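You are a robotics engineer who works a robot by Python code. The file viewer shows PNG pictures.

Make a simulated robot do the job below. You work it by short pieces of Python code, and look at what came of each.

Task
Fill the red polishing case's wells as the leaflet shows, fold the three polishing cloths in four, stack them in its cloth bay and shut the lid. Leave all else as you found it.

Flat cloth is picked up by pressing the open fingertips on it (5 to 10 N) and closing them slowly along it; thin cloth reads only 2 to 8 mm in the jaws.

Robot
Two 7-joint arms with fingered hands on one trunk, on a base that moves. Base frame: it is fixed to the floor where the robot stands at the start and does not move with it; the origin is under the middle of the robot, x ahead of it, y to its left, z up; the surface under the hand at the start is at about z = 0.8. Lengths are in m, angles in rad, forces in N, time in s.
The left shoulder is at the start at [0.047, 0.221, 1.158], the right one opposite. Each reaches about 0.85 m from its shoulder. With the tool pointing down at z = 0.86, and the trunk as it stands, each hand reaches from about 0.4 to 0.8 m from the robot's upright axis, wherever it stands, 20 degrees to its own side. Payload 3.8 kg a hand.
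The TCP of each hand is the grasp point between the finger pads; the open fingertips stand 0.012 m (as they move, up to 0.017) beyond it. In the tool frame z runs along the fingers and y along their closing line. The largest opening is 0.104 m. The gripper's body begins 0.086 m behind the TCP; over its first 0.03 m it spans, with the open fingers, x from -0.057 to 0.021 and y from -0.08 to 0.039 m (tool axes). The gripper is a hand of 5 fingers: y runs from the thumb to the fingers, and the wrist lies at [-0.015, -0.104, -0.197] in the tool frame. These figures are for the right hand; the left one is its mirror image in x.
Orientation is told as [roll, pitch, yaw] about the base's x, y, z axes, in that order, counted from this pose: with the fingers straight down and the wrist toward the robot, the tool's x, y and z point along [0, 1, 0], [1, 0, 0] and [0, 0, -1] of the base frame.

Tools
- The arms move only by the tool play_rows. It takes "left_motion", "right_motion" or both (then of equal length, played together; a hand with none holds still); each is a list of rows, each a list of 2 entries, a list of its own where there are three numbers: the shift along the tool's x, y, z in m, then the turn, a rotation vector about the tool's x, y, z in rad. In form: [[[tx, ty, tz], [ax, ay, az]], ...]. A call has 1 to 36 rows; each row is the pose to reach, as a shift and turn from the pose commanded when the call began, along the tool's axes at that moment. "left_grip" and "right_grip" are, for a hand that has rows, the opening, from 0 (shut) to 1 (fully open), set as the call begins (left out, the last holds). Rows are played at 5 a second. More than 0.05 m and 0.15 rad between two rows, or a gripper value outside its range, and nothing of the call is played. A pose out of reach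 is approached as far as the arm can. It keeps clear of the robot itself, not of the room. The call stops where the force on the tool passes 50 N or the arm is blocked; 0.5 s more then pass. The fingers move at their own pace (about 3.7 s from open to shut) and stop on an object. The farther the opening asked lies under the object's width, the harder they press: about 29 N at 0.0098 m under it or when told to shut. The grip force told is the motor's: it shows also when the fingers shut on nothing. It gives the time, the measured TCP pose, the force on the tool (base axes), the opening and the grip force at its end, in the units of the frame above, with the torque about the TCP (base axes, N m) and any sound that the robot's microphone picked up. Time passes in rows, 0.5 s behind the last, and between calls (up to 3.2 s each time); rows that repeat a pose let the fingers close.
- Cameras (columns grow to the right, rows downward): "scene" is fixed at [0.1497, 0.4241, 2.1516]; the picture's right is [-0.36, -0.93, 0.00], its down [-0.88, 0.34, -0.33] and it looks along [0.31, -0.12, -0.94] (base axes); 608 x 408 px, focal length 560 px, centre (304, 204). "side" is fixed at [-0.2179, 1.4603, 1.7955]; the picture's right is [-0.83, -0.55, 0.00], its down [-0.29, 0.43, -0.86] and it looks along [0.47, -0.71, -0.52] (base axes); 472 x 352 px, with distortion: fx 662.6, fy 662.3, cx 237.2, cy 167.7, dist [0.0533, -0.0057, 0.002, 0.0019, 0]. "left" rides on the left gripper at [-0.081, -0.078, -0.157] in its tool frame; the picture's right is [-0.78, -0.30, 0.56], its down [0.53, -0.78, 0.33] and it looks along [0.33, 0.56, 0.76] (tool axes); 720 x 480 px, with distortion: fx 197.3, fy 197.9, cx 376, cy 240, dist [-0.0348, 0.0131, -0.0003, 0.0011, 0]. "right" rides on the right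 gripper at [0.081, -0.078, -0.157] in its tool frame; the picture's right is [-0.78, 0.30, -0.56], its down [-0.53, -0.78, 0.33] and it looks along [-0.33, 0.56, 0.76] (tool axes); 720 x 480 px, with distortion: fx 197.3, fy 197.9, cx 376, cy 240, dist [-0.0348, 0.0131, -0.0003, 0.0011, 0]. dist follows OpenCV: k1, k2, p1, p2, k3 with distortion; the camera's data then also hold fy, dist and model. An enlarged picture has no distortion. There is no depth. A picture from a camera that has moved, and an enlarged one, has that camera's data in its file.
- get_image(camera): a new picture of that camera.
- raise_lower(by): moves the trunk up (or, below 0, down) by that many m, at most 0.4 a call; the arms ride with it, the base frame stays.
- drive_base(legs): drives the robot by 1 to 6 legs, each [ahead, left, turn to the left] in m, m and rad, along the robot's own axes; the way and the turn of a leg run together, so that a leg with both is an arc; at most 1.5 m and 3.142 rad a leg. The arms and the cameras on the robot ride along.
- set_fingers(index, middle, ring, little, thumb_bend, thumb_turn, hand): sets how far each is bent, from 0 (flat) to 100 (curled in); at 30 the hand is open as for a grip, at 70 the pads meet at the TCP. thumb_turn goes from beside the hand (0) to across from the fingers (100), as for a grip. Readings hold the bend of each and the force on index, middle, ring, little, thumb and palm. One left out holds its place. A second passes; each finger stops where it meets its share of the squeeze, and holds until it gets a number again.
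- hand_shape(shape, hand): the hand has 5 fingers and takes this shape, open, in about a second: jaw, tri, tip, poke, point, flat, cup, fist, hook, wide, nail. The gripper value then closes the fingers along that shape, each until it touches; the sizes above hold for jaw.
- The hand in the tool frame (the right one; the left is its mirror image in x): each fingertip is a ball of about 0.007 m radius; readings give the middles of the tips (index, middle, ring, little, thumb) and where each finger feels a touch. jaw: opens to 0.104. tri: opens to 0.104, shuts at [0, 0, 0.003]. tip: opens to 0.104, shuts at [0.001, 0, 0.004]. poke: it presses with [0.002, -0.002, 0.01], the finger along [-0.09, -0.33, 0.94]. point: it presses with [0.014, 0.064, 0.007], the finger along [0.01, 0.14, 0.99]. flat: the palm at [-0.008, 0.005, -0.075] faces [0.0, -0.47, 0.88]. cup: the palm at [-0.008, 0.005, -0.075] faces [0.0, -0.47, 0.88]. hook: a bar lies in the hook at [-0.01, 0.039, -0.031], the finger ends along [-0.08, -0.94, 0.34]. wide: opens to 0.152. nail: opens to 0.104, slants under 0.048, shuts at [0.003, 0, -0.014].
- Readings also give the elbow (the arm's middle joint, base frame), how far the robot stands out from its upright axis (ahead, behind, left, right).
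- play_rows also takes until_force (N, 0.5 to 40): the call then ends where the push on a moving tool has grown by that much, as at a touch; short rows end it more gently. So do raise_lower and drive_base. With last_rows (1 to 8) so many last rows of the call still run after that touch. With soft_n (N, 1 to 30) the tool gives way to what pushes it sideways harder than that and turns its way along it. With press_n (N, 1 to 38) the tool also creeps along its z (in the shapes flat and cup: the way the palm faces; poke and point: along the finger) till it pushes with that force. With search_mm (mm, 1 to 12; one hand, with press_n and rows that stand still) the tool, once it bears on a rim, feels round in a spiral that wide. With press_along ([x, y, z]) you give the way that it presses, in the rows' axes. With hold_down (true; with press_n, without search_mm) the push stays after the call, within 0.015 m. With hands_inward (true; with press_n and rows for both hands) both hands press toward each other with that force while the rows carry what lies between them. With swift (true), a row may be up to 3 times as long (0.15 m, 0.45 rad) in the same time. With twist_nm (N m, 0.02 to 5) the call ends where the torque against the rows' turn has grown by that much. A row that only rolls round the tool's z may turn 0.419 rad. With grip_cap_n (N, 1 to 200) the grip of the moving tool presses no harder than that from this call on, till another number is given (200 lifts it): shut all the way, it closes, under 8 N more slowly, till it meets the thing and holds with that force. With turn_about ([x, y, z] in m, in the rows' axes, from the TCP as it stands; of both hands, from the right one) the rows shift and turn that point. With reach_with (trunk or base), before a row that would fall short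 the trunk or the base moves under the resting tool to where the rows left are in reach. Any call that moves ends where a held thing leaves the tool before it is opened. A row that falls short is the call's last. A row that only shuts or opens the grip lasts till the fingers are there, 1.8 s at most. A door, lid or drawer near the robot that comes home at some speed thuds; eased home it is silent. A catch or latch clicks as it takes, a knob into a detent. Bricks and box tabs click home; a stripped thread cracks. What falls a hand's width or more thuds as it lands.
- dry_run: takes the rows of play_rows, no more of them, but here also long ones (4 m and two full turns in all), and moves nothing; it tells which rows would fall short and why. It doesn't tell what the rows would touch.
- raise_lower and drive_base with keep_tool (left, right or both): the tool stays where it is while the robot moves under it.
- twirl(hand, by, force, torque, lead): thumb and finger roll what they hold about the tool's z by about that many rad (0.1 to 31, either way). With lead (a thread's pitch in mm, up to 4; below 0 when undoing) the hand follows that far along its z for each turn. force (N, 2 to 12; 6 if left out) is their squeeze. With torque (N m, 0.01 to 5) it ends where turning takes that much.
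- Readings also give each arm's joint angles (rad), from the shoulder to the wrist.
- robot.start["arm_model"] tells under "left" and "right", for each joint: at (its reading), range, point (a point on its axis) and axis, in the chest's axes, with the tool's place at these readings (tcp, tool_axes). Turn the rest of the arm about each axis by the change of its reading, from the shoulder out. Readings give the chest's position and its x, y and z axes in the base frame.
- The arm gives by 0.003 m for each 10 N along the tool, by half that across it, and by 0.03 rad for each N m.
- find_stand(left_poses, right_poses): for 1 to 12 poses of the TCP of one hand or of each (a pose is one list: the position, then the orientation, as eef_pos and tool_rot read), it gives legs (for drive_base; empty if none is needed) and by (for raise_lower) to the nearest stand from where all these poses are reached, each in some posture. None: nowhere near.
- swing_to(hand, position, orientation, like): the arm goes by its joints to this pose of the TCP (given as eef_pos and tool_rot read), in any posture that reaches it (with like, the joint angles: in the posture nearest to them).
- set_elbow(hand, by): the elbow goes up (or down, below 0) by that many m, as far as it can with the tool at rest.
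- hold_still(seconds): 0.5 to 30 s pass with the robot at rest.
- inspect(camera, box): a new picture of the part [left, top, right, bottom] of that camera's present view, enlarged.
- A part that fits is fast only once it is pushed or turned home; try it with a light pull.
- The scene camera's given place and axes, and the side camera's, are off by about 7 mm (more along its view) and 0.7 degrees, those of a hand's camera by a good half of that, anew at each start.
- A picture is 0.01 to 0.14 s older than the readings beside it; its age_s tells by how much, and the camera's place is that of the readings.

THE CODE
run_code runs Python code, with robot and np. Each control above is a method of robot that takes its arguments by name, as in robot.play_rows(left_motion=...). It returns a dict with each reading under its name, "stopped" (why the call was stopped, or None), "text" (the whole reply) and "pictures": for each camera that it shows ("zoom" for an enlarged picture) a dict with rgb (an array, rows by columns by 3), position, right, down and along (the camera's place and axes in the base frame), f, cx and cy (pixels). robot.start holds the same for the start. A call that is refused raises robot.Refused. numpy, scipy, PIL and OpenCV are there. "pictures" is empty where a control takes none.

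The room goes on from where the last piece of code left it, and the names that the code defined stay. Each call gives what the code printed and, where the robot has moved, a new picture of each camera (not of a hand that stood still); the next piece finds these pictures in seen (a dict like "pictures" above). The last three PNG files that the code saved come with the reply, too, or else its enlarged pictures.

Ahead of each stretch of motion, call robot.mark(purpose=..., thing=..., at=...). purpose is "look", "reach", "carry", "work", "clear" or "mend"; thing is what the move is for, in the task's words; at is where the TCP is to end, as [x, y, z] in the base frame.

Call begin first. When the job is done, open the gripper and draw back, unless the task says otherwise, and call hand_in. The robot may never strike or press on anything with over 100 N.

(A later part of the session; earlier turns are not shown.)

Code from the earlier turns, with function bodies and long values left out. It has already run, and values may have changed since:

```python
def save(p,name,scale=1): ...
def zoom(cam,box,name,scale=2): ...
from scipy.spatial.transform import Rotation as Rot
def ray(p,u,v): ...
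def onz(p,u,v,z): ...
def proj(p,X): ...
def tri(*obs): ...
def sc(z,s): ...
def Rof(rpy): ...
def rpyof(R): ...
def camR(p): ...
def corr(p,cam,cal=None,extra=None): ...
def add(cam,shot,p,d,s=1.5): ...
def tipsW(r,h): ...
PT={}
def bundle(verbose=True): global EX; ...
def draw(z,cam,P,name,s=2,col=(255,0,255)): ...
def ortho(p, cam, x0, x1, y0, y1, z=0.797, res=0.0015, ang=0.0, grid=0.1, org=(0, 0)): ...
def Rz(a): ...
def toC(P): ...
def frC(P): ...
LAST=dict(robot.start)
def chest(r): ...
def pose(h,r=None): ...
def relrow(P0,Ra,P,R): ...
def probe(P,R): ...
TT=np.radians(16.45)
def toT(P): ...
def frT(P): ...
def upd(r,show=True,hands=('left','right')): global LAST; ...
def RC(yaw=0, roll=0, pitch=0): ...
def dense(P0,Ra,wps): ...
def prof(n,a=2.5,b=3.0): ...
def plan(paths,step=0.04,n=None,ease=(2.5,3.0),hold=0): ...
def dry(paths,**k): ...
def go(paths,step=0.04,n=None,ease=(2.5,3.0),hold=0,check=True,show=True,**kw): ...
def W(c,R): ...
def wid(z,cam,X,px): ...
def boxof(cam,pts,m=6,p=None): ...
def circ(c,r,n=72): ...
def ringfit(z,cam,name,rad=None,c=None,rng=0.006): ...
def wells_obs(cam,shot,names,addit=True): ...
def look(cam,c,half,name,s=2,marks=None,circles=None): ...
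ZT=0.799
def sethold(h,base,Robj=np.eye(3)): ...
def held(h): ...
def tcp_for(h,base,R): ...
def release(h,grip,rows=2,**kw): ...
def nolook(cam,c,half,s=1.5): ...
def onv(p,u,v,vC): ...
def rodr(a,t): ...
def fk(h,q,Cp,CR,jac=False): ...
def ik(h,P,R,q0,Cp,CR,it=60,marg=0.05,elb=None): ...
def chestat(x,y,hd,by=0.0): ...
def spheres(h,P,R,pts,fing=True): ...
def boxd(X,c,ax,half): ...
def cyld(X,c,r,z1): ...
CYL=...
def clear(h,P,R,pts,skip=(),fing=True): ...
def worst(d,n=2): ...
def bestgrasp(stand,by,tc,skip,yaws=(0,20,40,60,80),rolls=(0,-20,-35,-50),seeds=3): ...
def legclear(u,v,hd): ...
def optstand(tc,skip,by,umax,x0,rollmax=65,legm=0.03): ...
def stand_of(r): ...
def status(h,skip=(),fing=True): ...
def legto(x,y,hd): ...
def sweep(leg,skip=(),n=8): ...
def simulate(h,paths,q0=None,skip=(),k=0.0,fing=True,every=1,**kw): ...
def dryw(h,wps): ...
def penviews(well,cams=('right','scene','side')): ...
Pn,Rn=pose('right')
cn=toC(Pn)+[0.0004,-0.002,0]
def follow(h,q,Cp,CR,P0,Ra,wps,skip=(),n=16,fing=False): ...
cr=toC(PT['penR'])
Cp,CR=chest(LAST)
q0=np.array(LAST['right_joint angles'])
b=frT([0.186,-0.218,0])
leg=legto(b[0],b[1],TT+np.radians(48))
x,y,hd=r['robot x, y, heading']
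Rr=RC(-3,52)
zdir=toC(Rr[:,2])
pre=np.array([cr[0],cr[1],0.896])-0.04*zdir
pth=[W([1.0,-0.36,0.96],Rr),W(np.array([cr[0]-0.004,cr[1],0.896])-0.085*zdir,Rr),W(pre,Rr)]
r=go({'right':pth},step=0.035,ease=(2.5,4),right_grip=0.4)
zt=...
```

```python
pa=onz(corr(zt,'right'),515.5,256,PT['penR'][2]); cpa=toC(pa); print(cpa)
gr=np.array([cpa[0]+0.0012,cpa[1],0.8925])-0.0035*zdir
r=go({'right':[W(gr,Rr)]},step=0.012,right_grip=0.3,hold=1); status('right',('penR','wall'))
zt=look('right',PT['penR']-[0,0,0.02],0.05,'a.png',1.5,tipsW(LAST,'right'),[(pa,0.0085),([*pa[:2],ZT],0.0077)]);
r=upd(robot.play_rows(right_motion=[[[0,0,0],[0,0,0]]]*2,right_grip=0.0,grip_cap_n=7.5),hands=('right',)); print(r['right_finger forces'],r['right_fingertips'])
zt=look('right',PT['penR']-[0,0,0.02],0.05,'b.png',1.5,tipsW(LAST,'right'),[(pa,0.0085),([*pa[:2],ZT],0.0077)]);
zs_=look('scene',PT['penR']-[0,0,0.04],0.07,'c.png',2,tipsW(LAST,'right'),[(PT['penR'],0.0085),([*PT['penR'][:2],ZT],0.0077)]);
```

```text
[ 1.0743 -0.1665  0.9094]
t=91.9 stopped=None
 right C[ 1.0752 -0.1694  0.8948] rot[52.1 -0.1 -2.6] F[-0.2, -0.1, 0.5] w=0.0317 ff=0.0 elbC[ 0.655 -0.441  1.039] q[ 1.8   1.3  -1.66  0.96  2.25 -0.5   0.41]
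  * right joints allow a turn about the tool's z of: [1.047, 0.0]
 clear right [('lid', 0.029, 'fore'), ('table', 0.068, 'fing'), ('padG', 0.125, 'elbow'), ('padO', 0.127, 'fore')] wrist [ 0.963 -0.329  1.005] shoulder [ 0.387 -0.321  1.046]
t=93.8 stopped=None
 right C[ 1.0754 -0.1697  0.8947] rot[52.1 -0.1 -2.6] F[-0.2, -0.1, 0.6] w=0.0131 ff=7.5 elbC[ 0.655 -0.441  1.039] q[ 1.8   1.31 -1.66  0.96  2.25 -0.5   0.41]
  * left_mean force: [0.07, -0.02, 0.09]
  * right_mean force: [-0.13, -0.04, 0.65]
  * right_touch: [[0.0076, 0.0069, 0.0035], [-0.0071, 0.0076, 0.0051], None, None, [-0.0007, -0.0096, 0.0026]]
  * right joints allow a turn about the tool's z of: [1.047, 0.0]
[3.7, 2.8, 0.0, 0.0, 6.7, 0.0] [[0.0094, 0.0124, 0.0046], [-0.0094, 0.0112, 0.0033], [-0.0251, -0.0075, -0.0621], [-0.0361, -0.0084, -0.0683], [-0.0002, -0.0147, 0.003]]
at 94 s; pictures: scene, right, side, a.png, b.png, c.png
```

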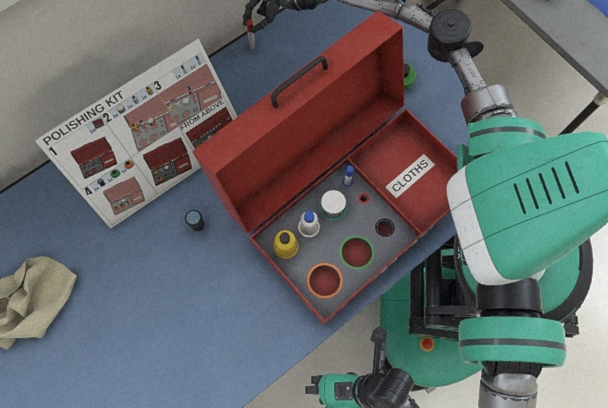

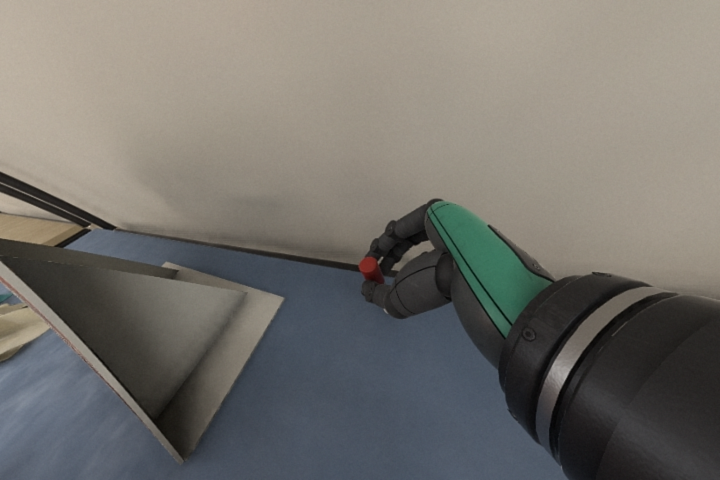

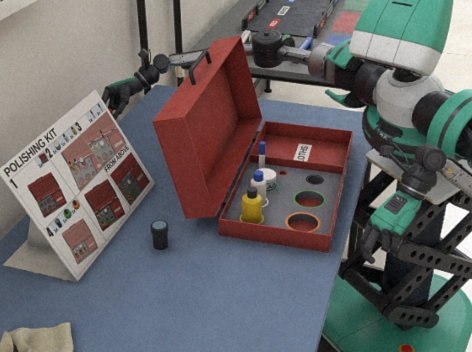

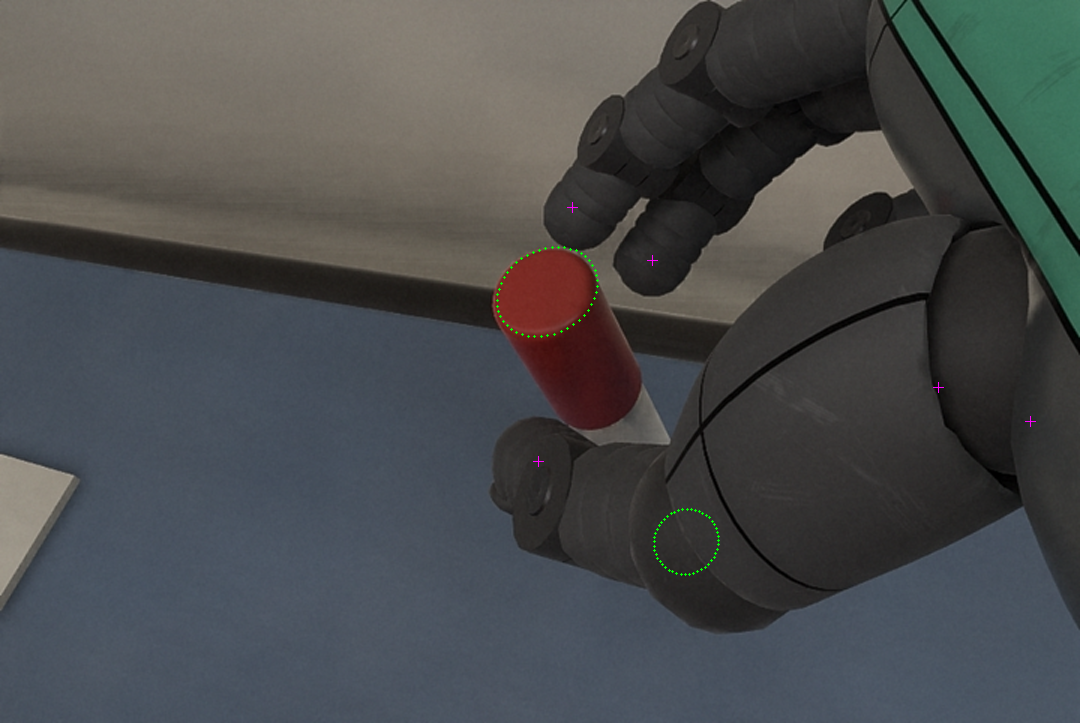

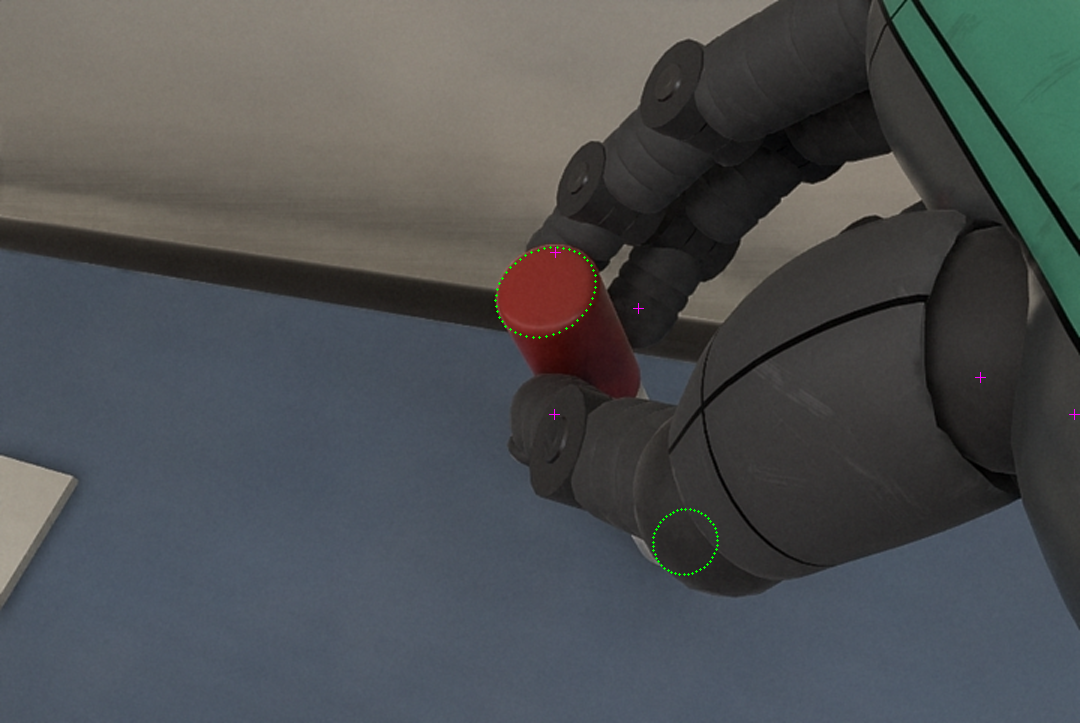

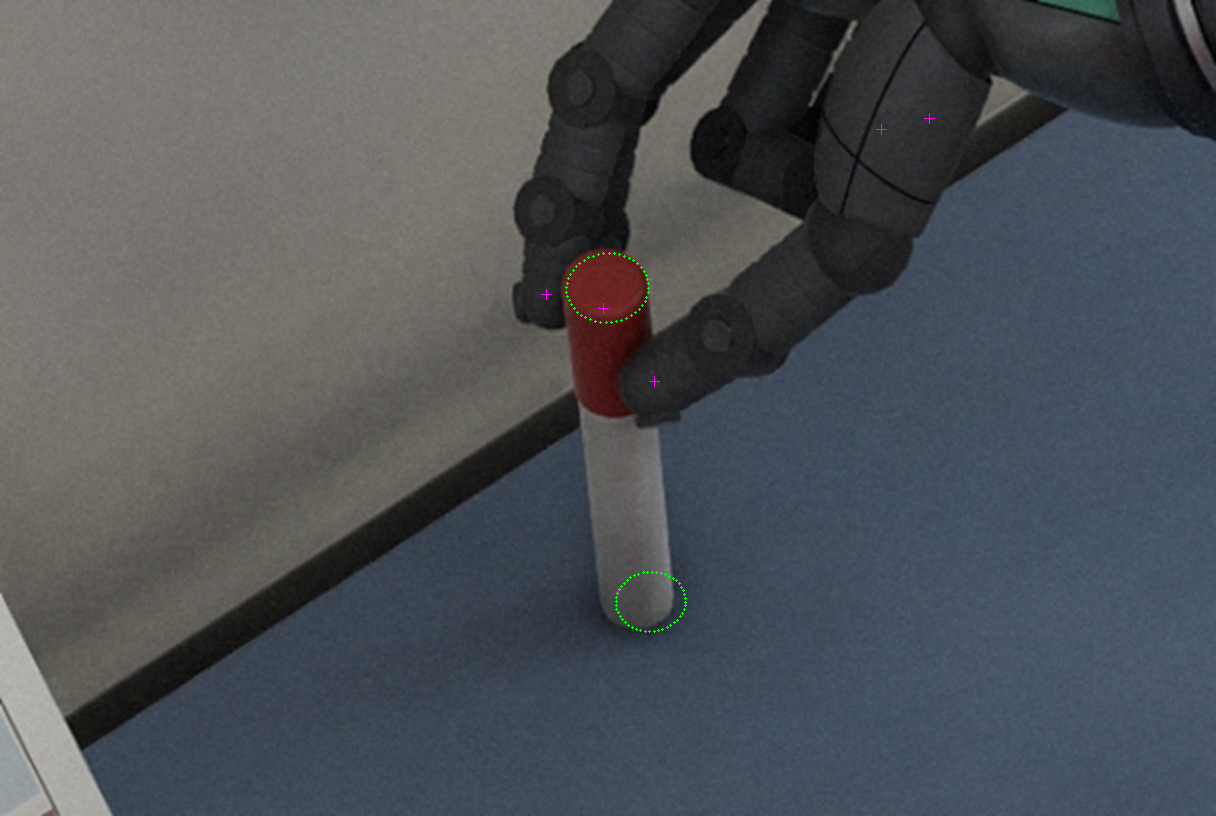

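```python
bs=onz(corr(zs_,'scene'),637,600,ZT); print(toC(bs-PT['penR']))
sethold('right',[*(pa+frC([0.0012,0.002,0]))[:2],ZT]); Rg=pose('right')[1]
robot.mark(purpose='carry',thing='red pen',at=[float(x) for x in PT['red'][:2]]+[0.899])
pth=[W([1.073,-0.18,0.925],Rg),W([1.05,-0.28,0.965],Rg),W([0.98,-0.39,0.99],Rg),W([0.86,-0.47,1.0],Rz(np.radians(8))@Rg)]
simulate('right',{'right':pth},skip=('penR',),every=3)
r=go({'right':pth},step=0.035); status('right',('penR','wall'))
del CYL['penR']
cg=toC(PT['padG']); co=toC(PT['padO']); q0=np.array(LAST['right_joint angles'])
for st,by in (((-0.03,-0.225,48),-0.1),((-0.05,-0.2,48),-0.1),((-0.02,-0.17,35),-0.1),((-0.02,-0.12,25),-0.1),((0.0,-0.17,35),0.0)):
    b=frT([st[0],st[1],0]); hd=TT+np.radians(st[2]); Cb,Rb_=chestat(b[0],b[1],hd,by); print(st,by)
    P1,R1,_=fk('right',q0,Cb,Rb_); print('  start',toC(P1))
    for yw in (10,25):
        q,em,w,pts=follow('right',q0,Cb,Rb_,P1,R1,[W([0.54,-0.3,0.985],RC(yw,52)),W([0.535,-0.085,0.96],RC(yw,52)),W([0.535,-0.085,0.9],RC(yw,52))],('penB',)); print('  red',yw,'e%.3f'%em,w,np.round(q,2))
    for yw,ro in ((10,20),(25,20),(25,30)):
        qq=q; P1,R1=W([0.535,-0.085,0.9],RC(25,52)); out=[]
        for cp,wl in ((cg,(0.445,0.027)),(co,(0.445,0.132))):
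            qq,em,w,pts=follow('right',qq,Cb,Rb_,P1,R1,[W([0.53,-0.3,0.96],RC(yw-10,ro)),W([0.64,-0.44,0.95],RC(yw-20,ro)),W([cp[0],cp[1],0.89],RC(yw-20,ro)),W([cp[0],cp[1],0.845],RC(yw-20,ro))],('padG','padO')); out+=['pick e%.3f'%em,w]
            qq,em,w,pts=follow('right',qq,Cb,Rb_,*W([cp[0],cp[1],0.845],RC(yw-20,ro)),[W([0.64,-0.44,0.93],RC(yw-20,ro)),W([0.47,-0.25,0.93],RC(yw,ro)),W([*wl,0.9],RC(yw,ro)),W([*wl,0.85],RC(yw,ro))],('padG','padO')); out+=['put e%.3f'%em,w]
            P1,R1=W([*wl,0.9],RC(yw,ro))
        print('  pads',yw,ro,out)
```

```text
[ 0.0023  0.002  -0.1104]
0 [ 1.075 -0.171  0.902] e0.000 [ 1.82  1.31 -1.66  0.96  2.23 -0.52  0.43] elb [ 0.65 -0.44  1.04] [('lid', 0.03, 'fore'), ('table', 0.074, 'fing')]
3 [ 1.06  -0.244  0.955] e0.000 [ 1.95  1.48 -1.64  1.05  2.15 -0.69  0.44] elb [ 0.63 -0.49  1.05] [('lid', 0.078, 'fore'), ('table', 0.127, 'fing')]
6 [ 1.017 -0.343  0.981] e0.000 [ 2.02  1.73 -1.57  1.16  2.13 -0.86  0.37] elb [ 0.58 -0.54  1.04] [('case', 0.143, 'upper'), ('lid', 0.144, 'cam')]
9 [ 0.941 -0.424  0.995] e0.000 [ 2.06  2.   -1.49  1.31  2.15 -1.05  0.27] elb [ 0.52 -0.58  1.03] [('padO', 0.133, 'fing'), ('case', 0.143, 'upper')]
12 [ 0.866 -0.468  1.   ] e0.000 [ 2.09  2.2  -1.43  1.43  2.2  -1.22  0.19] elb [ 0.46 -0.6   1.01] [('padO', 0.127, 'fing'), ('case', 0.142, 'upper')]
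13 [ 0.86 -0.47  1.  ] e0.000 [ 2.09  2.22 -1.43  1.44  2.21 -1.23  0.18] elb [ 0.46 -0.6   1.01] [('padO', 0.127, 'fing'), ('case', 0.142, 'upper')]
t=97.5 stopped=None
 right C[ 0.8591 -0.4686  1.0011] rot[52.2  0.2  5.2] F[-0.1, 0.0, 0.2] w=0.0123 ff=7.5 elbC[ 0.462 -0.601  1.005] q[ 2.12  2.21 -1.42  1.44  2.18 -1.25  0.21]
  * right_touch: [[0.0074, 0.0068, 0.0034], [-0.0062, 0.0058, 0.0057], None, None, [0.0001, -0.0095, 0.0037]]
  * right joints allow a turn about the tool's z of: [1.745, -1.396]
 clear right [('padO', 0.128, 'fing'), ('case', 0.138, 'upper'), ('table', 0.145, 'elbow'), ('lid', 0.158, 'thumb')] wrist [ 0.771 -0.643  1.111] shoulder [ 0.388 -0.32   1.043]
(-0.03, -0.225, 48) -0.1
  start [ 0.6471 -0.467   1.0053]
  red 10 e0.000 ('case', 0.054, 'hand') [ 1.72  1.89 -1.6   2.36  0.94 -0.47  1.78]
  red 25 e0.000 ('case', 0.054, 'hand') [ 1.89  1.85 -1.73  2.19  1.74 -0.45  0.85]
  pads 10 20 ['pick e0.000', ('lid', 0.028, 'cam'), 'put e0.032', ('lid', 0.028, 'cam'), 'pick e0.015', ('lid', 0.035, 'cam'), 'put e0.031', ('lid', 0.036, 'cam')]
  pads 25 20 ['pick e0.000', ('penB', 0.034, 'hand'), 'put e0.011', ('case', 0.041, 'hand'), 'pick e0.002', ('lid', 0.055, 'cam'), 'put e0.011', ('case', 0.041, 'hand')]
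  pads 25 30 ['pick e0.000', ('penB', 0.034, 'hand'), 'put e0.008', ('case', 0.031, 'hand'), 'pick e0.006', ('table', 0.075, 'hand'), 'put e0.006', ('case', 0.031, 'hand')]
(-0.05, -0.2, 48) -0.1
  start [ 0.6284 -0.441   1.0053]
  red 10 e0.000 ('case', 0.054, 'hand') [ 1.75  1.95 -1.62  2.31  1.16 -0.42  1.53]
  red 25 e0.000 ('case', 0.054, 'hand') [ 1.96  1.9  -1.78  2.12  1.91 -0.5   0.65]
  pads 10 20 ['pick e0.000', ('lid', 0.028, 'cam'), 'put e0.019', ('lid', 0.028, 'cam'), 'pick e0.009', ('lid', 0.035, 'cam'), 'put e0.019', ('lid', 0.036, 'cam')]
  pads 25 20 ['pick e0.000', ('penB', 0.034, 'hand'), 'put e0.000', ('case', 0.041, 'hand'), 'pick e0.017', ('lid', 0.046, 'cam'), 'put e0.016', ('case', 0.003, 'elbow')]
  pads 25 30 ['pick e0.000', ('penB', 0.034, 'hand'), 'put e0.000', ('case', 0.031, 'hand'), 'pick e0.041', ('lid', 0.064, 'cam'), 'put e0.031', ('case', -0.011, 'elbow')]
(-0.02, -0.17, 35) -0.1
  start [ 0.5874 -0.5613  1.0053]
  red 10 e0.000 ('case', 0.054, 'hand') [ 1.76  1.67 -1.62  2.31  1.05 -0.47  1.64]
  red 25 e0.000 ('case', 0.054, 'hand') [ 1.94  1.62 -1.78  2.14  1.85 -0.45  0.74]
  pads 10 20 ['pick e0.000', ('lid', 0.028, 'cam'), 'put e0.022', ('lid', 0.028, 'cam'), 'pick e0.008', ('lid', 0.035, 'cam'), 'put e0.021', ('lid', 0.036, 'cam')]
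  pads 25 20 ['pick e0.000', ('penB', 0.034, 'hand'), 'put e0.001', ('case', 0.041, 'hand'), 'pick e0.008', ('lid', 0.052, 'cam'), 'put e0.008', ('case', 0.041, 'hand')]
  pads 25 30 ['pick e0.000', ('penB', 0.034, 'hand'), 'put e0.000', ('case', 0.031, 'hand'), 'pick e0.023', ('table', 0.07, 'hand'), 'put e0.026', ('case', 0.031, 'hand')]
(-0.02, -0.12, 25) -0.1
  start [ 0.5125 -0.6123  1.0053]
  red 10 e0.000 ('case', 0.054, 'hand') [ 1.85  1.51 -1.7   2.23  1.25 -0.44  1.41]
  red 25 e0.000 ('case', 0.054, 'hand') [ 1.98  1.45 -1.83  2.04  2.05 -0.47  0.53]
  pads 10 20 ['pick e0.000', ('lid', 0.028, 'cam'), 'put e0.004', ('lid', 0.028, 'cam'), 'pick e0.009', ('lid', 0.031, 'cam'), 'put e0.009', ('lid', 0.031, 'cam')]
  pads 25 20 ['pick e0.000', ('penB', 0.034, 'hand'), 'put e0.000', ('case', 0.041, 'hand'), 'pick e0.038', ('lid', 0.041, 'cam'), 'put e0.038', ('lid', 0.041, 'cam')]
  pads 25 30 ['pick e0.000', ('penB', 0.034, 'hand'), 'put e0.000', ('case', 0.031, 'hand'), 'pick e0.051', ('lid', 0.063, 'cam'), 'put e0.275', ('lid', -0.077, 'hand')]
(0.0, -0.17, 35) 0.0
  start [ 0.5739 -0.5832  1.1503]
  red 10 e0.000 ('case', 0.054, 'hand') [ 1.78  1.44 -2.13  2.12  0.17 -0.29  2.41]
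  red 25 e0.000 ('case', 0.054, 'hand') [ 1.82  1.4  -2.14  1.95  2.22 -0.13  0.27]
  pads 10 20 ['pick e0.000', ('lid', 0.028, 'cam'), 'put e0.011', ('lid', 0.028, 'cam'), 'pick e0.004', ('lid', 0.034, 'cam'), 'put e0.009', ('lid', 0.034, 'cam')]
  pads 25 20 ['pick e0.000', ('penB', 0.034, 'hand'), 'put e0.000', ('case', 0.041, 'hand'), 'pick e0.031', ('lid', 0.046, 'cam'), 'put e0.031', ('case', 0.041, 'hand')]
  pads 25 30 ['pick e0.000', ('penB', 0.034, 'hand'), 'put e0.000', ('case', 0.031, 'hand'), 'pick e0.044', ('lid', 0.07, 'cam'), 'put e0.277', ('lid', -0.092, 'wrist')]
at 97 s; pictures: scene, right, side
```

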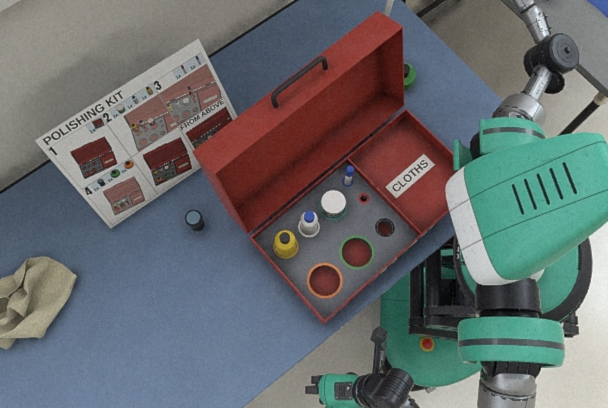

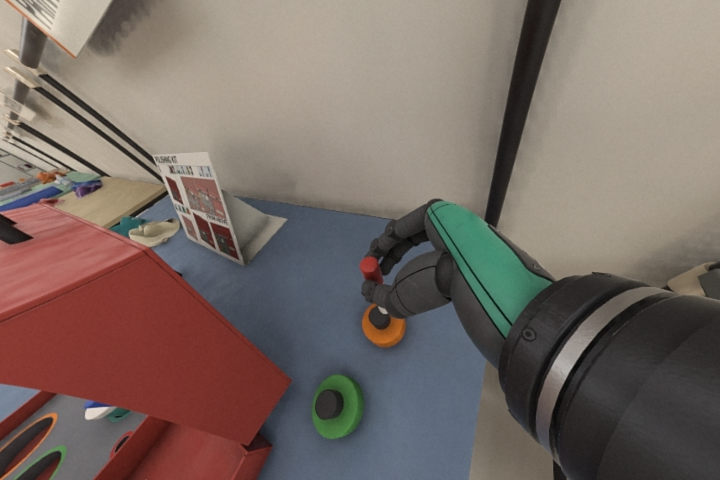

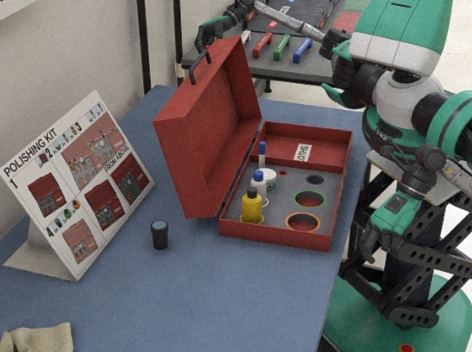

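```python
b=frT([-0.022,-0.19,0]); leg=legto(b[0],b[1],TT+np.radians(42)); sweep(leg,('wall',),3)
r=upd(robot.drive_base(legs=[leg])); x,y,hd=r['robot x, y, heading']; print(toT([x,y,0]),np.degrees(hd-TT))
Rp_=RC(18,52)
tgt=tcp_for('right',[*PT['red'][:2],0.8245+0.012],Rp_); c=toC(tgt[0]); print(c)
pth=[W([0.545,-0.33,0.985],RC(15,52)),W([0.53,-0.15,0.97],Rp_),W([c[0],c[1]-0.004,0.95],Rp_),tgt]
simulate('right',{'right':pth},every=3)
r=go({'right':pth},step=0.035,hold=1,ease=(2.5,4)); status('right',('wall',))
Zv=penviews('red')
```

```text
0.33 [ 0.114 -0.21 ] leg 0.096 [('left', array([0.2 , 0.28, 0.89]), [('table', 0.155, 'fing'), ('case', 0.18, 'fing')]), ('right', array([ 0.78, -0.48,  1.  ]), [('padO', 0.137, 'fing'), ('case', 0.142, 'upper')])]
0.67 [ 0.046 -0.201] leg 0.151 [('left', array([0.14, 0.29, 0.89]), [('table', 0.192, 'fing'), ('case', 0.222, 'fing')]), ('right', array([ 0.7 , -0.49,  1.  ]), [('table', 0.146, 'elbow'), ('padG', 0.15, 'fing')])]
1.00 [-0.022 -0.19 ] leg 0.204 [('left', array([0.09, 0.3 , 0.89]), [('table', 0.234, 'fing'), ('case', 0.268, 'fing')]), ('right', array([ 0.63, -0.5 ,  1.  ]), [('table', 0.161, 'elbow'), ('padG', 0.168, 'fing')])]
t=99.6 stopped=None
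 left C[0.0942 0.2957 0.8941] rot[ 0.4  5.  43.9] F[-0.3, 0.2, -0.1] w=0.0705 ff=0.1 elbC[-0.254  0.257  0.923] q[ 0.23  1.11  0.4   2.51  1.11 -1.76  0.74]
 right C[ 0.6296 -0.5017  1.002 ] rot[52.2  0.2 -0.5] F[-0.4, 0.0, 0.5] w=0.0123 ff=7.7 elbC[ 0.221 -0.594  1.005] q[ 2.12  2.21 -1.42  1.44  2.18 -1.25  0.21]
  * right_touch: [[0.0081, 0.007, 0.0031], [-0.0065, 0.0065, 0.0058], None, None, [0.0, -0.01, 0.0034]]
[-0.0183 -0.1927  0.    ] 42.2208782213963
[ 0.5357 -0.0866  0.9322]
0 [ 0.625 -0.496  1.001] e0.000 [ 2.12  2.23 -1.42  1.47  2.18 -1.25  0.22] elb [ 0.22 -0.59  1.  ] [('table', 0.16, 'elbow'), ('padG', 0.164, 'fing')]
3 [ 0.574 -0.414  0.993] e0.000 [ 2.14  2.35 -1.47  1.81  2.2  -1.19  0.29] elb [ 0.18 -0.6   0.99] [('lid', 0.108, 'fing'), ('padG', 0.142, 'fing')]
6 [ 0.542 -0.308  0.983] e0.000 [ 2.14  2.33 -1.53  2.08  2.17 -1.04  0.4 ] elb [ 0.19 -0.6   0.99] [('lid', 0.069, 'fing'), ('case', 0.11, 'fing')]
9 [ 0.531 -0.197  0.976] e0.000 [ 2.04  2.16 -1.56  2.27  2.   -0.78  0.69] elb [ 0.23 -0.59  1.02] [('lid', 0.077, 'fing'), ('case', 0.1, 'fing')]
12 [ 0.535 -0.095  0.955] e0.000 [ 1.9   1.86 -1.55  2.29  1.62 -0.58  1.11] elb [ 0.32 -0.56  1.04] [('penB', 0.041, 'fing'), ('lid', 0.067, 'fing')]
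14 [ 0.536 -0.087  0.932] e0.000 [ 1.86  1.83 -1.6   2.28  1.54 -0.52  1.16] elb [ 0.32 -0.56  1.04] [('penB', 0.019, 'fing'), ('case', 0.056, 'fing')]
t=103.3 stopped=None
 right C[ 0.5366 -0.0864  0.9321] rot[52.1  0.2 17.9] F[-0.2, -0.1, 0.3] w=0.0123 ff=7.0 elbC[ 0.324 -0.562  1.043] q[ 1.84  1.83 -1.58  2.28  1.54 -0.51  1.17]
  * right_touch: [[0.0075, 0.0072, 0.0035], [-0.0065, 0.0059, 0.0058], None, None, [-0.0001, -0.0105, 0.0026]]
  * right joints allow a turn about the tool's z of: [2.443, -0.175]
 clear right [('penB', 0.019, 'fing'), ('case', 0.056, 'fing'), ('lid', 0.061, 'fing'), ('jar', 0.09, 'fing')] wrist [ 0.488 -0.276  1.042] shoulder [ 0.177 -0.307  1.044]
[0.0005 0.0002 0.0112]
at 103 s; pictures: scene, right, left, side, a.png, b.png, c.png
```

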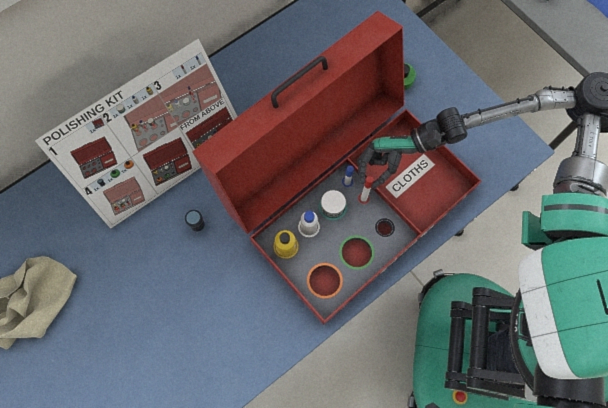

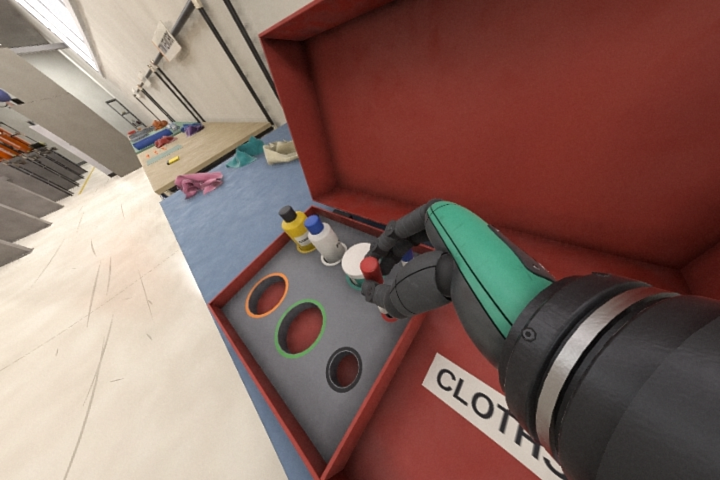

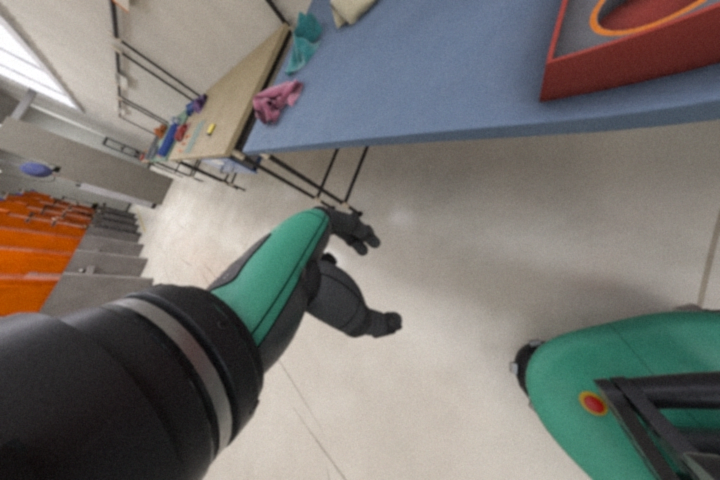

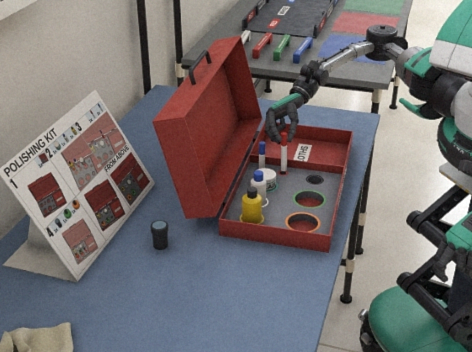

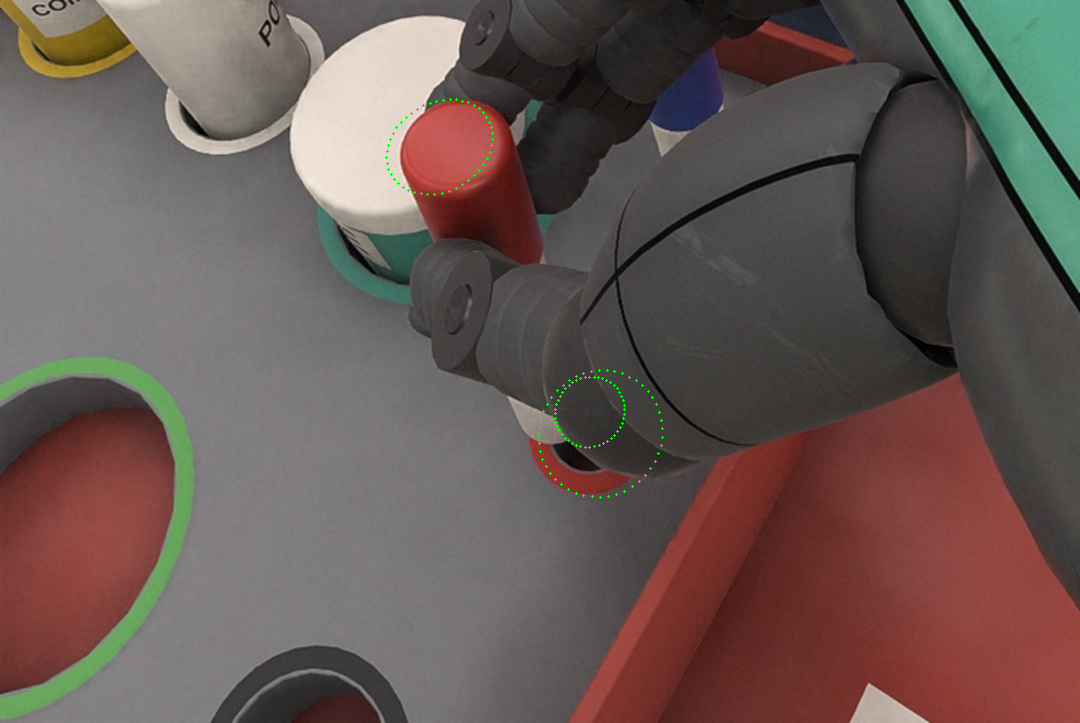

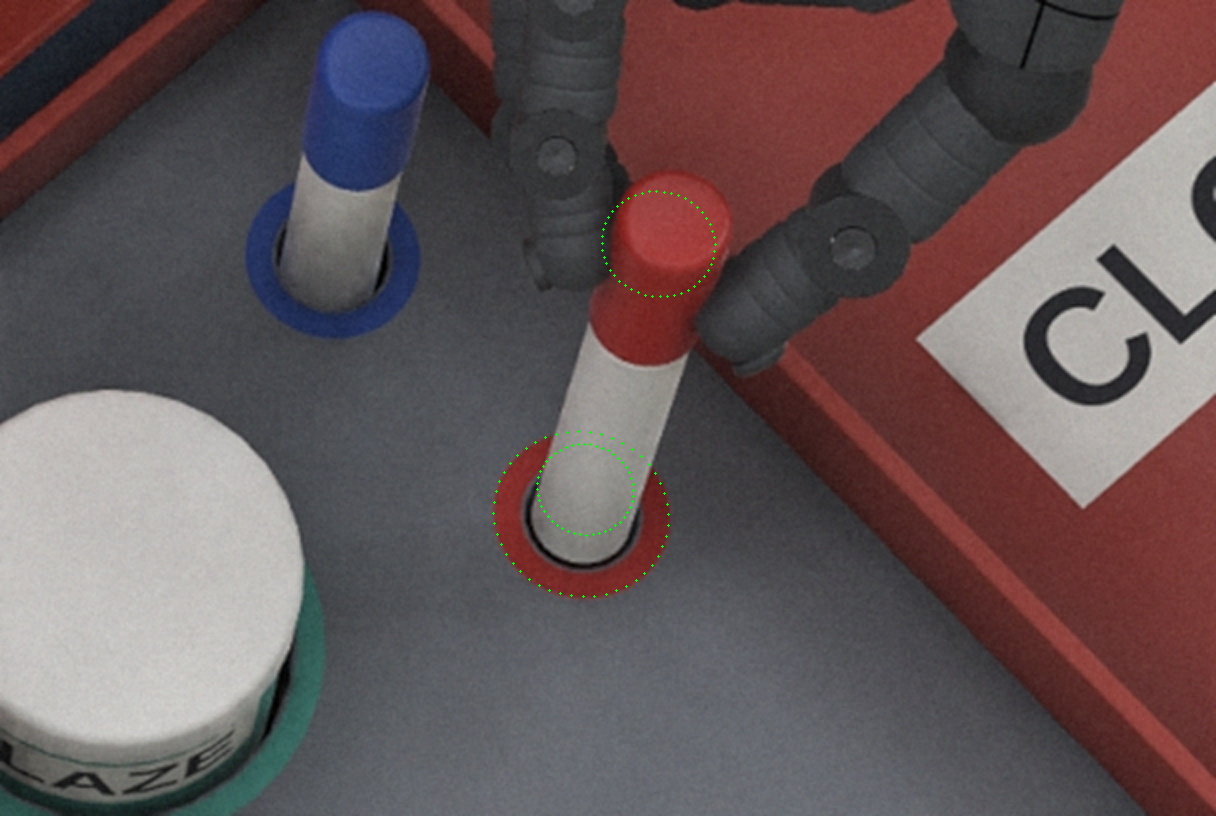

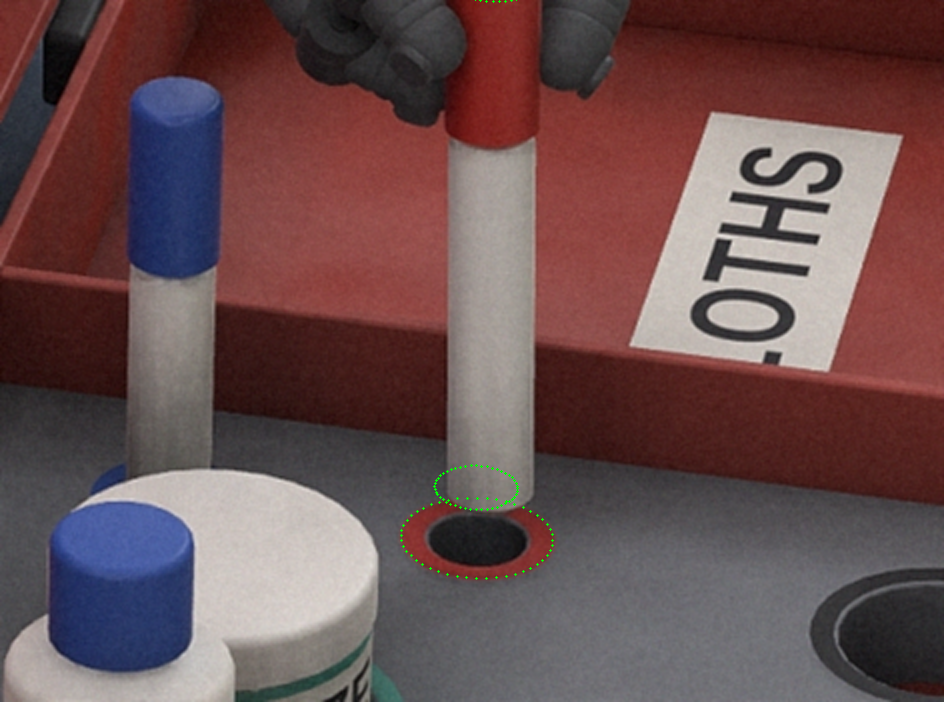

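```python
B,Ro=held('right')
bot,e=tri((corr(Zv[1],'scene'),583,518),(corr(Zv[2],'side'),490,491)); print(toC(bot-PT['red']),e)
zt=look('side',B+[0,0,0.1],0.04,'a.png',2,None,[(B+Ro[:,2]*0.109,0.0085)])
o,d=ray(corr(Zv[1],'scene'),673,218.5); ts=np.linspace(1.2,1.35,3000); Pc=o+ts[:,None]*d; top=Pc[np.argmin(np.abs(np.linalg.norm(Pc-bot,axis=1)-0.108))]
print(toC(top-bot),proj(corr(zt,'side'),top), proj(corr(Zv[0],'right'),top))
```

```text
[-0.0032  0.0045  0.0133] [0.0001 0.0001]
[ 0.0056 -0.0084  0.1075] [[475.4487 270.4979]] [[464.2408 146.6719]]
at 103 s; pictures: a.png
```

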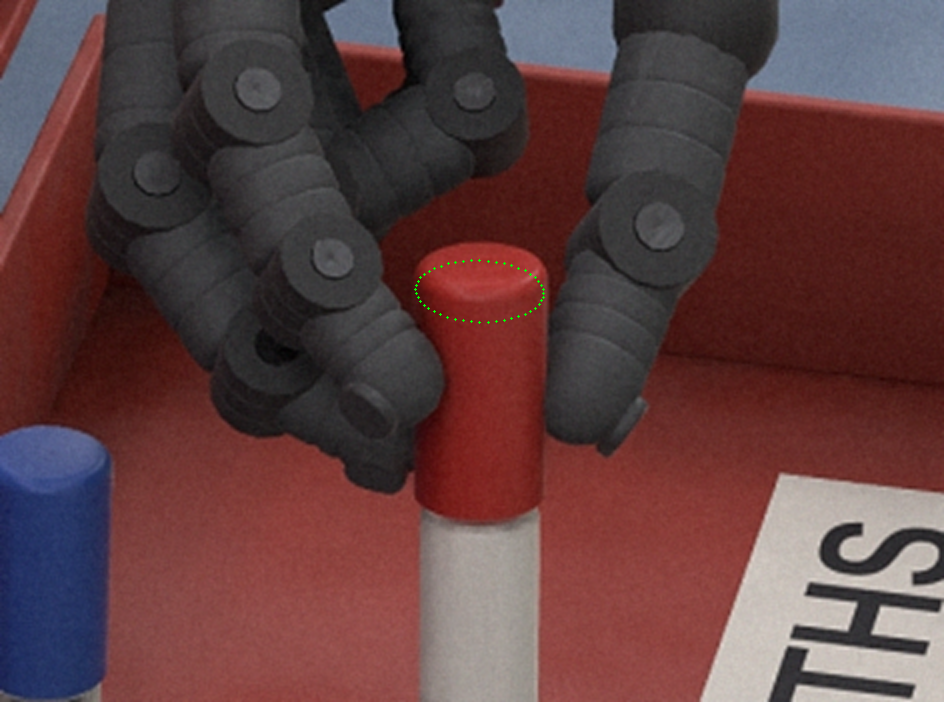

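```python
top,e=tri((corr(Zv[1],'scene'),673,218.5),(corr(zt,'side'),483,272)); a=(top-bot)/np.linalg.norm(top-bot); print(toC(top-bot),e)
def upright(a):
    k=np.cross(a,[0,0,1]); return Rot.from_rotvec(k/np.linalg.norm(k)*np.arccos(a[2])).as_matrix()
U=upright(a); sethold('right',bot,U.T)
Rn=U@pose('right')[1]; tgt=tcp_for('right',[*PT['red'][:2],0.8245+0.004],Rn)
r=go({'right':[tgt]},step=0.008,hold=1); status('right',('wall',))
Zv=penviews('red',('scene','side'))
```

```text
[ 0.0051 -0.0085  0.1074] [0.0006 0.0006]
t=105.5 stopped=None
 right C[ 0.5355 -0.0836  0.9223] rot[47.1 -1.2 17.9] F[0.0, 0.0, 0.4] w=0.0122 ff=7.9 elbC[ 0.331 -0.556  1.045] q[ 1.83  1.8  -1.56  2.31  1.4  -0.56  1.25]
  * right_touch: [[0.0073, 0.0073, 0.0027], [-0.0068, 0.0063, 0.0057], None, None, [-0.0002, -0.0102, 0.0038]]
  * right joints allow a turn about the tool's z of: [2.269, -0.175]
 clear right [('penB', 0.012, 'fing'), ('case', 0.052, 'fing'), ('lid', 0.062, 'fing'), ('jar', 0.083, 'fing')] wrist [ 0.481 -0.264  1.044] shoulder [ 0.177 -0.307  1.044]
[0.0006 0.0003 0.0029]
at 106 s; pictures: scene, right, side, a.png, b.png
```

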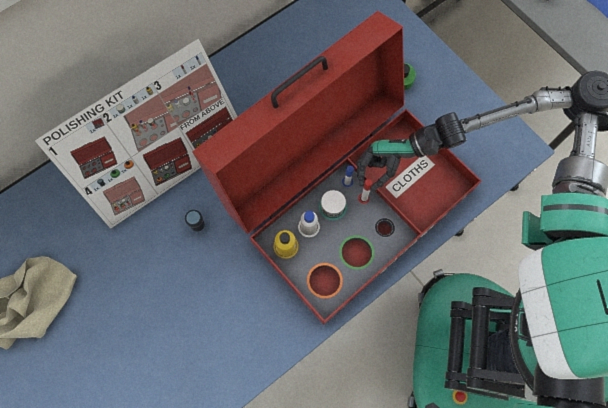

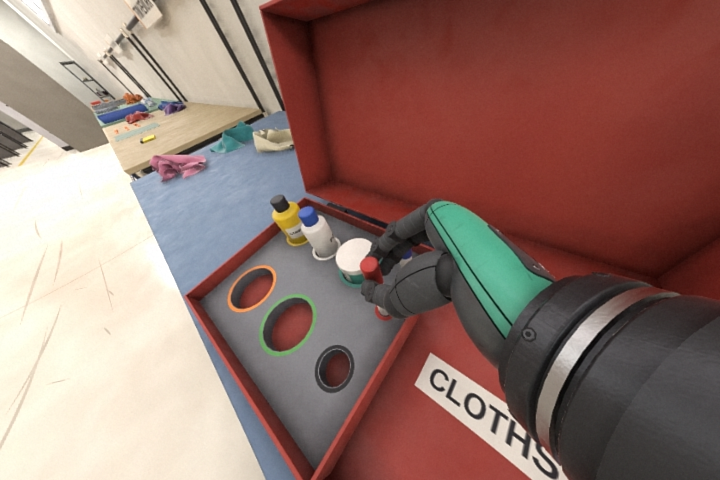

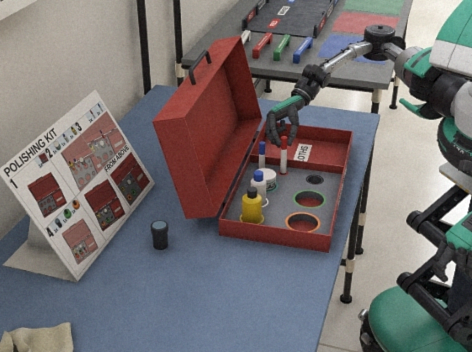

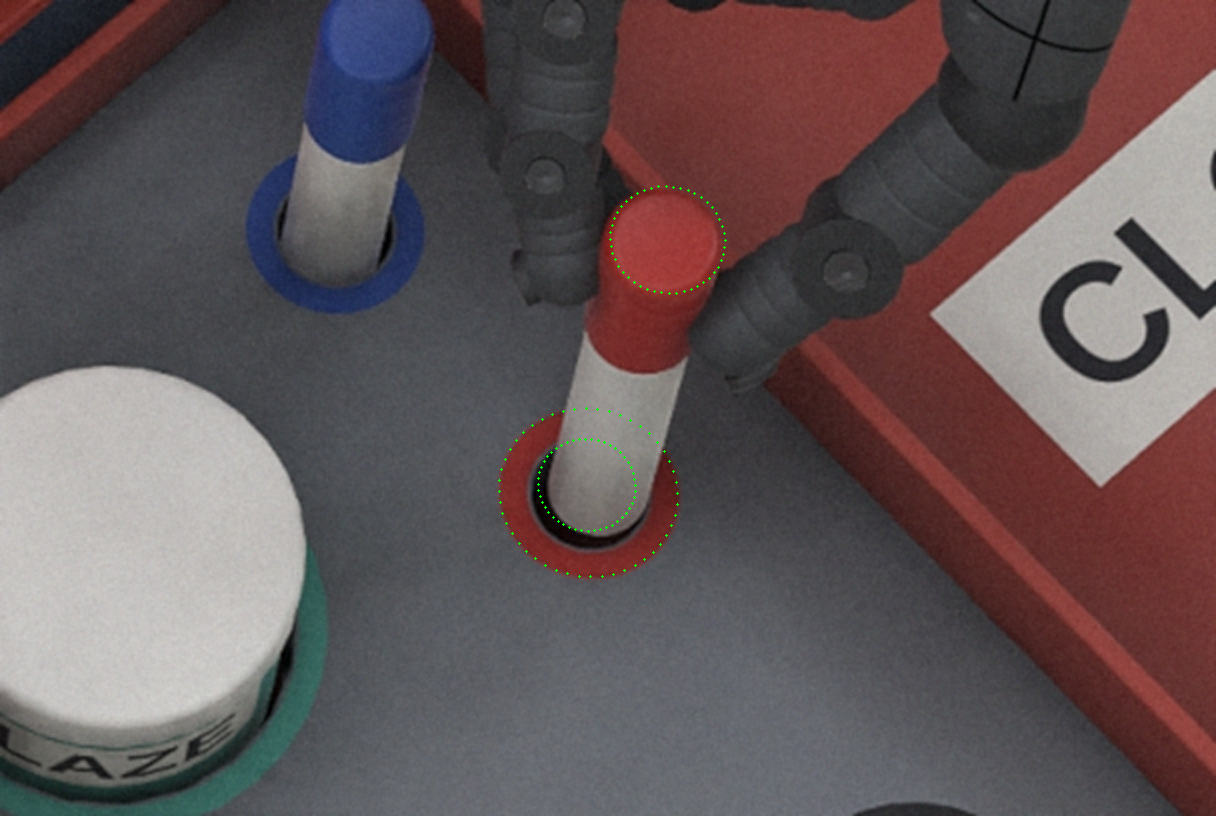

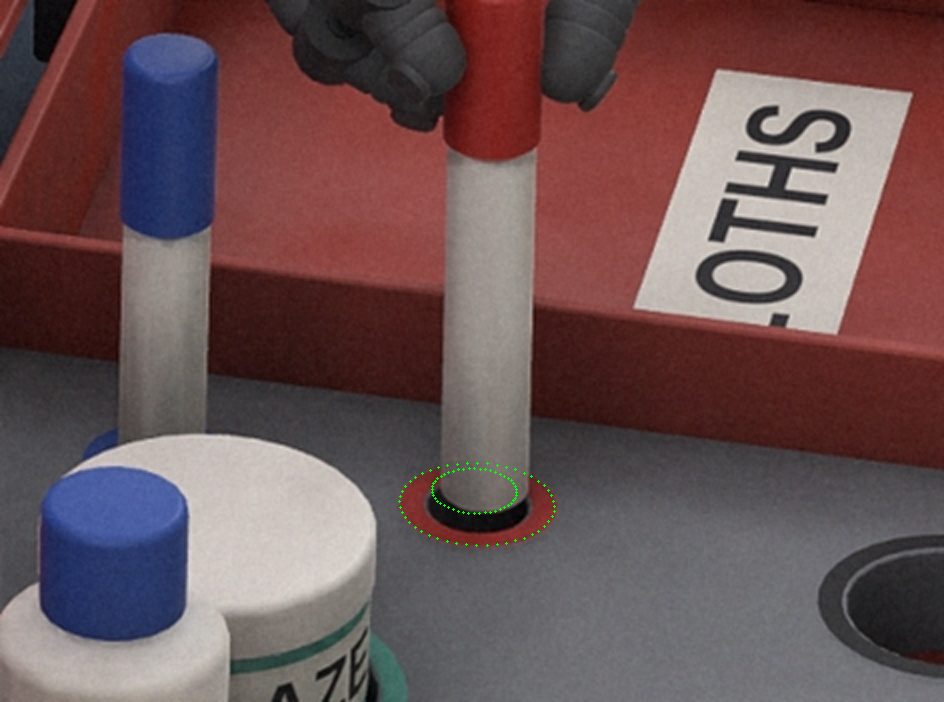

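```python
bot,e=tri((corr(Zv[0],'scene'),600,489.5),(corr(Zv[1],'side'),485,492)); d=toC(bot-PT['red']); print(d,e)
Pn,Rn=pose('right'); cn=toC(Pn)-[d[0],d[1],0]
r=go({'right':[W([cn[0],cn[1],cn[2]-0.0007],Rn),W([cn[0],cn[1],0.891],Rn)]},step=0.004,ease=(3,1),until_force=2.0)
Zv=penviews('red',('side',))
```

```text
[-0.0013 -0.0012  0.0019] [0.0001 0.0001]
t=108.1 stopped=stopped in row 11 (right hand): the force on the tool changed by as much as was asked; the commanded pose now lies on the row's line, as far along as the tool got
 right C[ 0.5365 -0.0823  0.8983] rot[47.1 -1.2 17.9] F[-0.4, -0.4, 0.2] w=0.0103 ff=7.4 elbC[ 0.334 -0.555  1.045] q[ 1.78  1.79 -1.6   2.3   1.32 -0.5   1.29]
  * right_touch: [[0.0068, 0.0068, 0.0032], [-0.0076, 0.0065, 0.0059], None, None, [0.0004, -0.0096, 0.0035]]
  * right joints allow a turn about the tool's z of: [2.269, -0.175]
  * stopped in row 11 (right hand): the force on the tool changed by as much as was asked; the commanded pose now lies on the row's line, as far along as the tool got
[ 0.0016  0.0016 -0.0211]
at 108 s; pictures: scene, right, side, a.png
```

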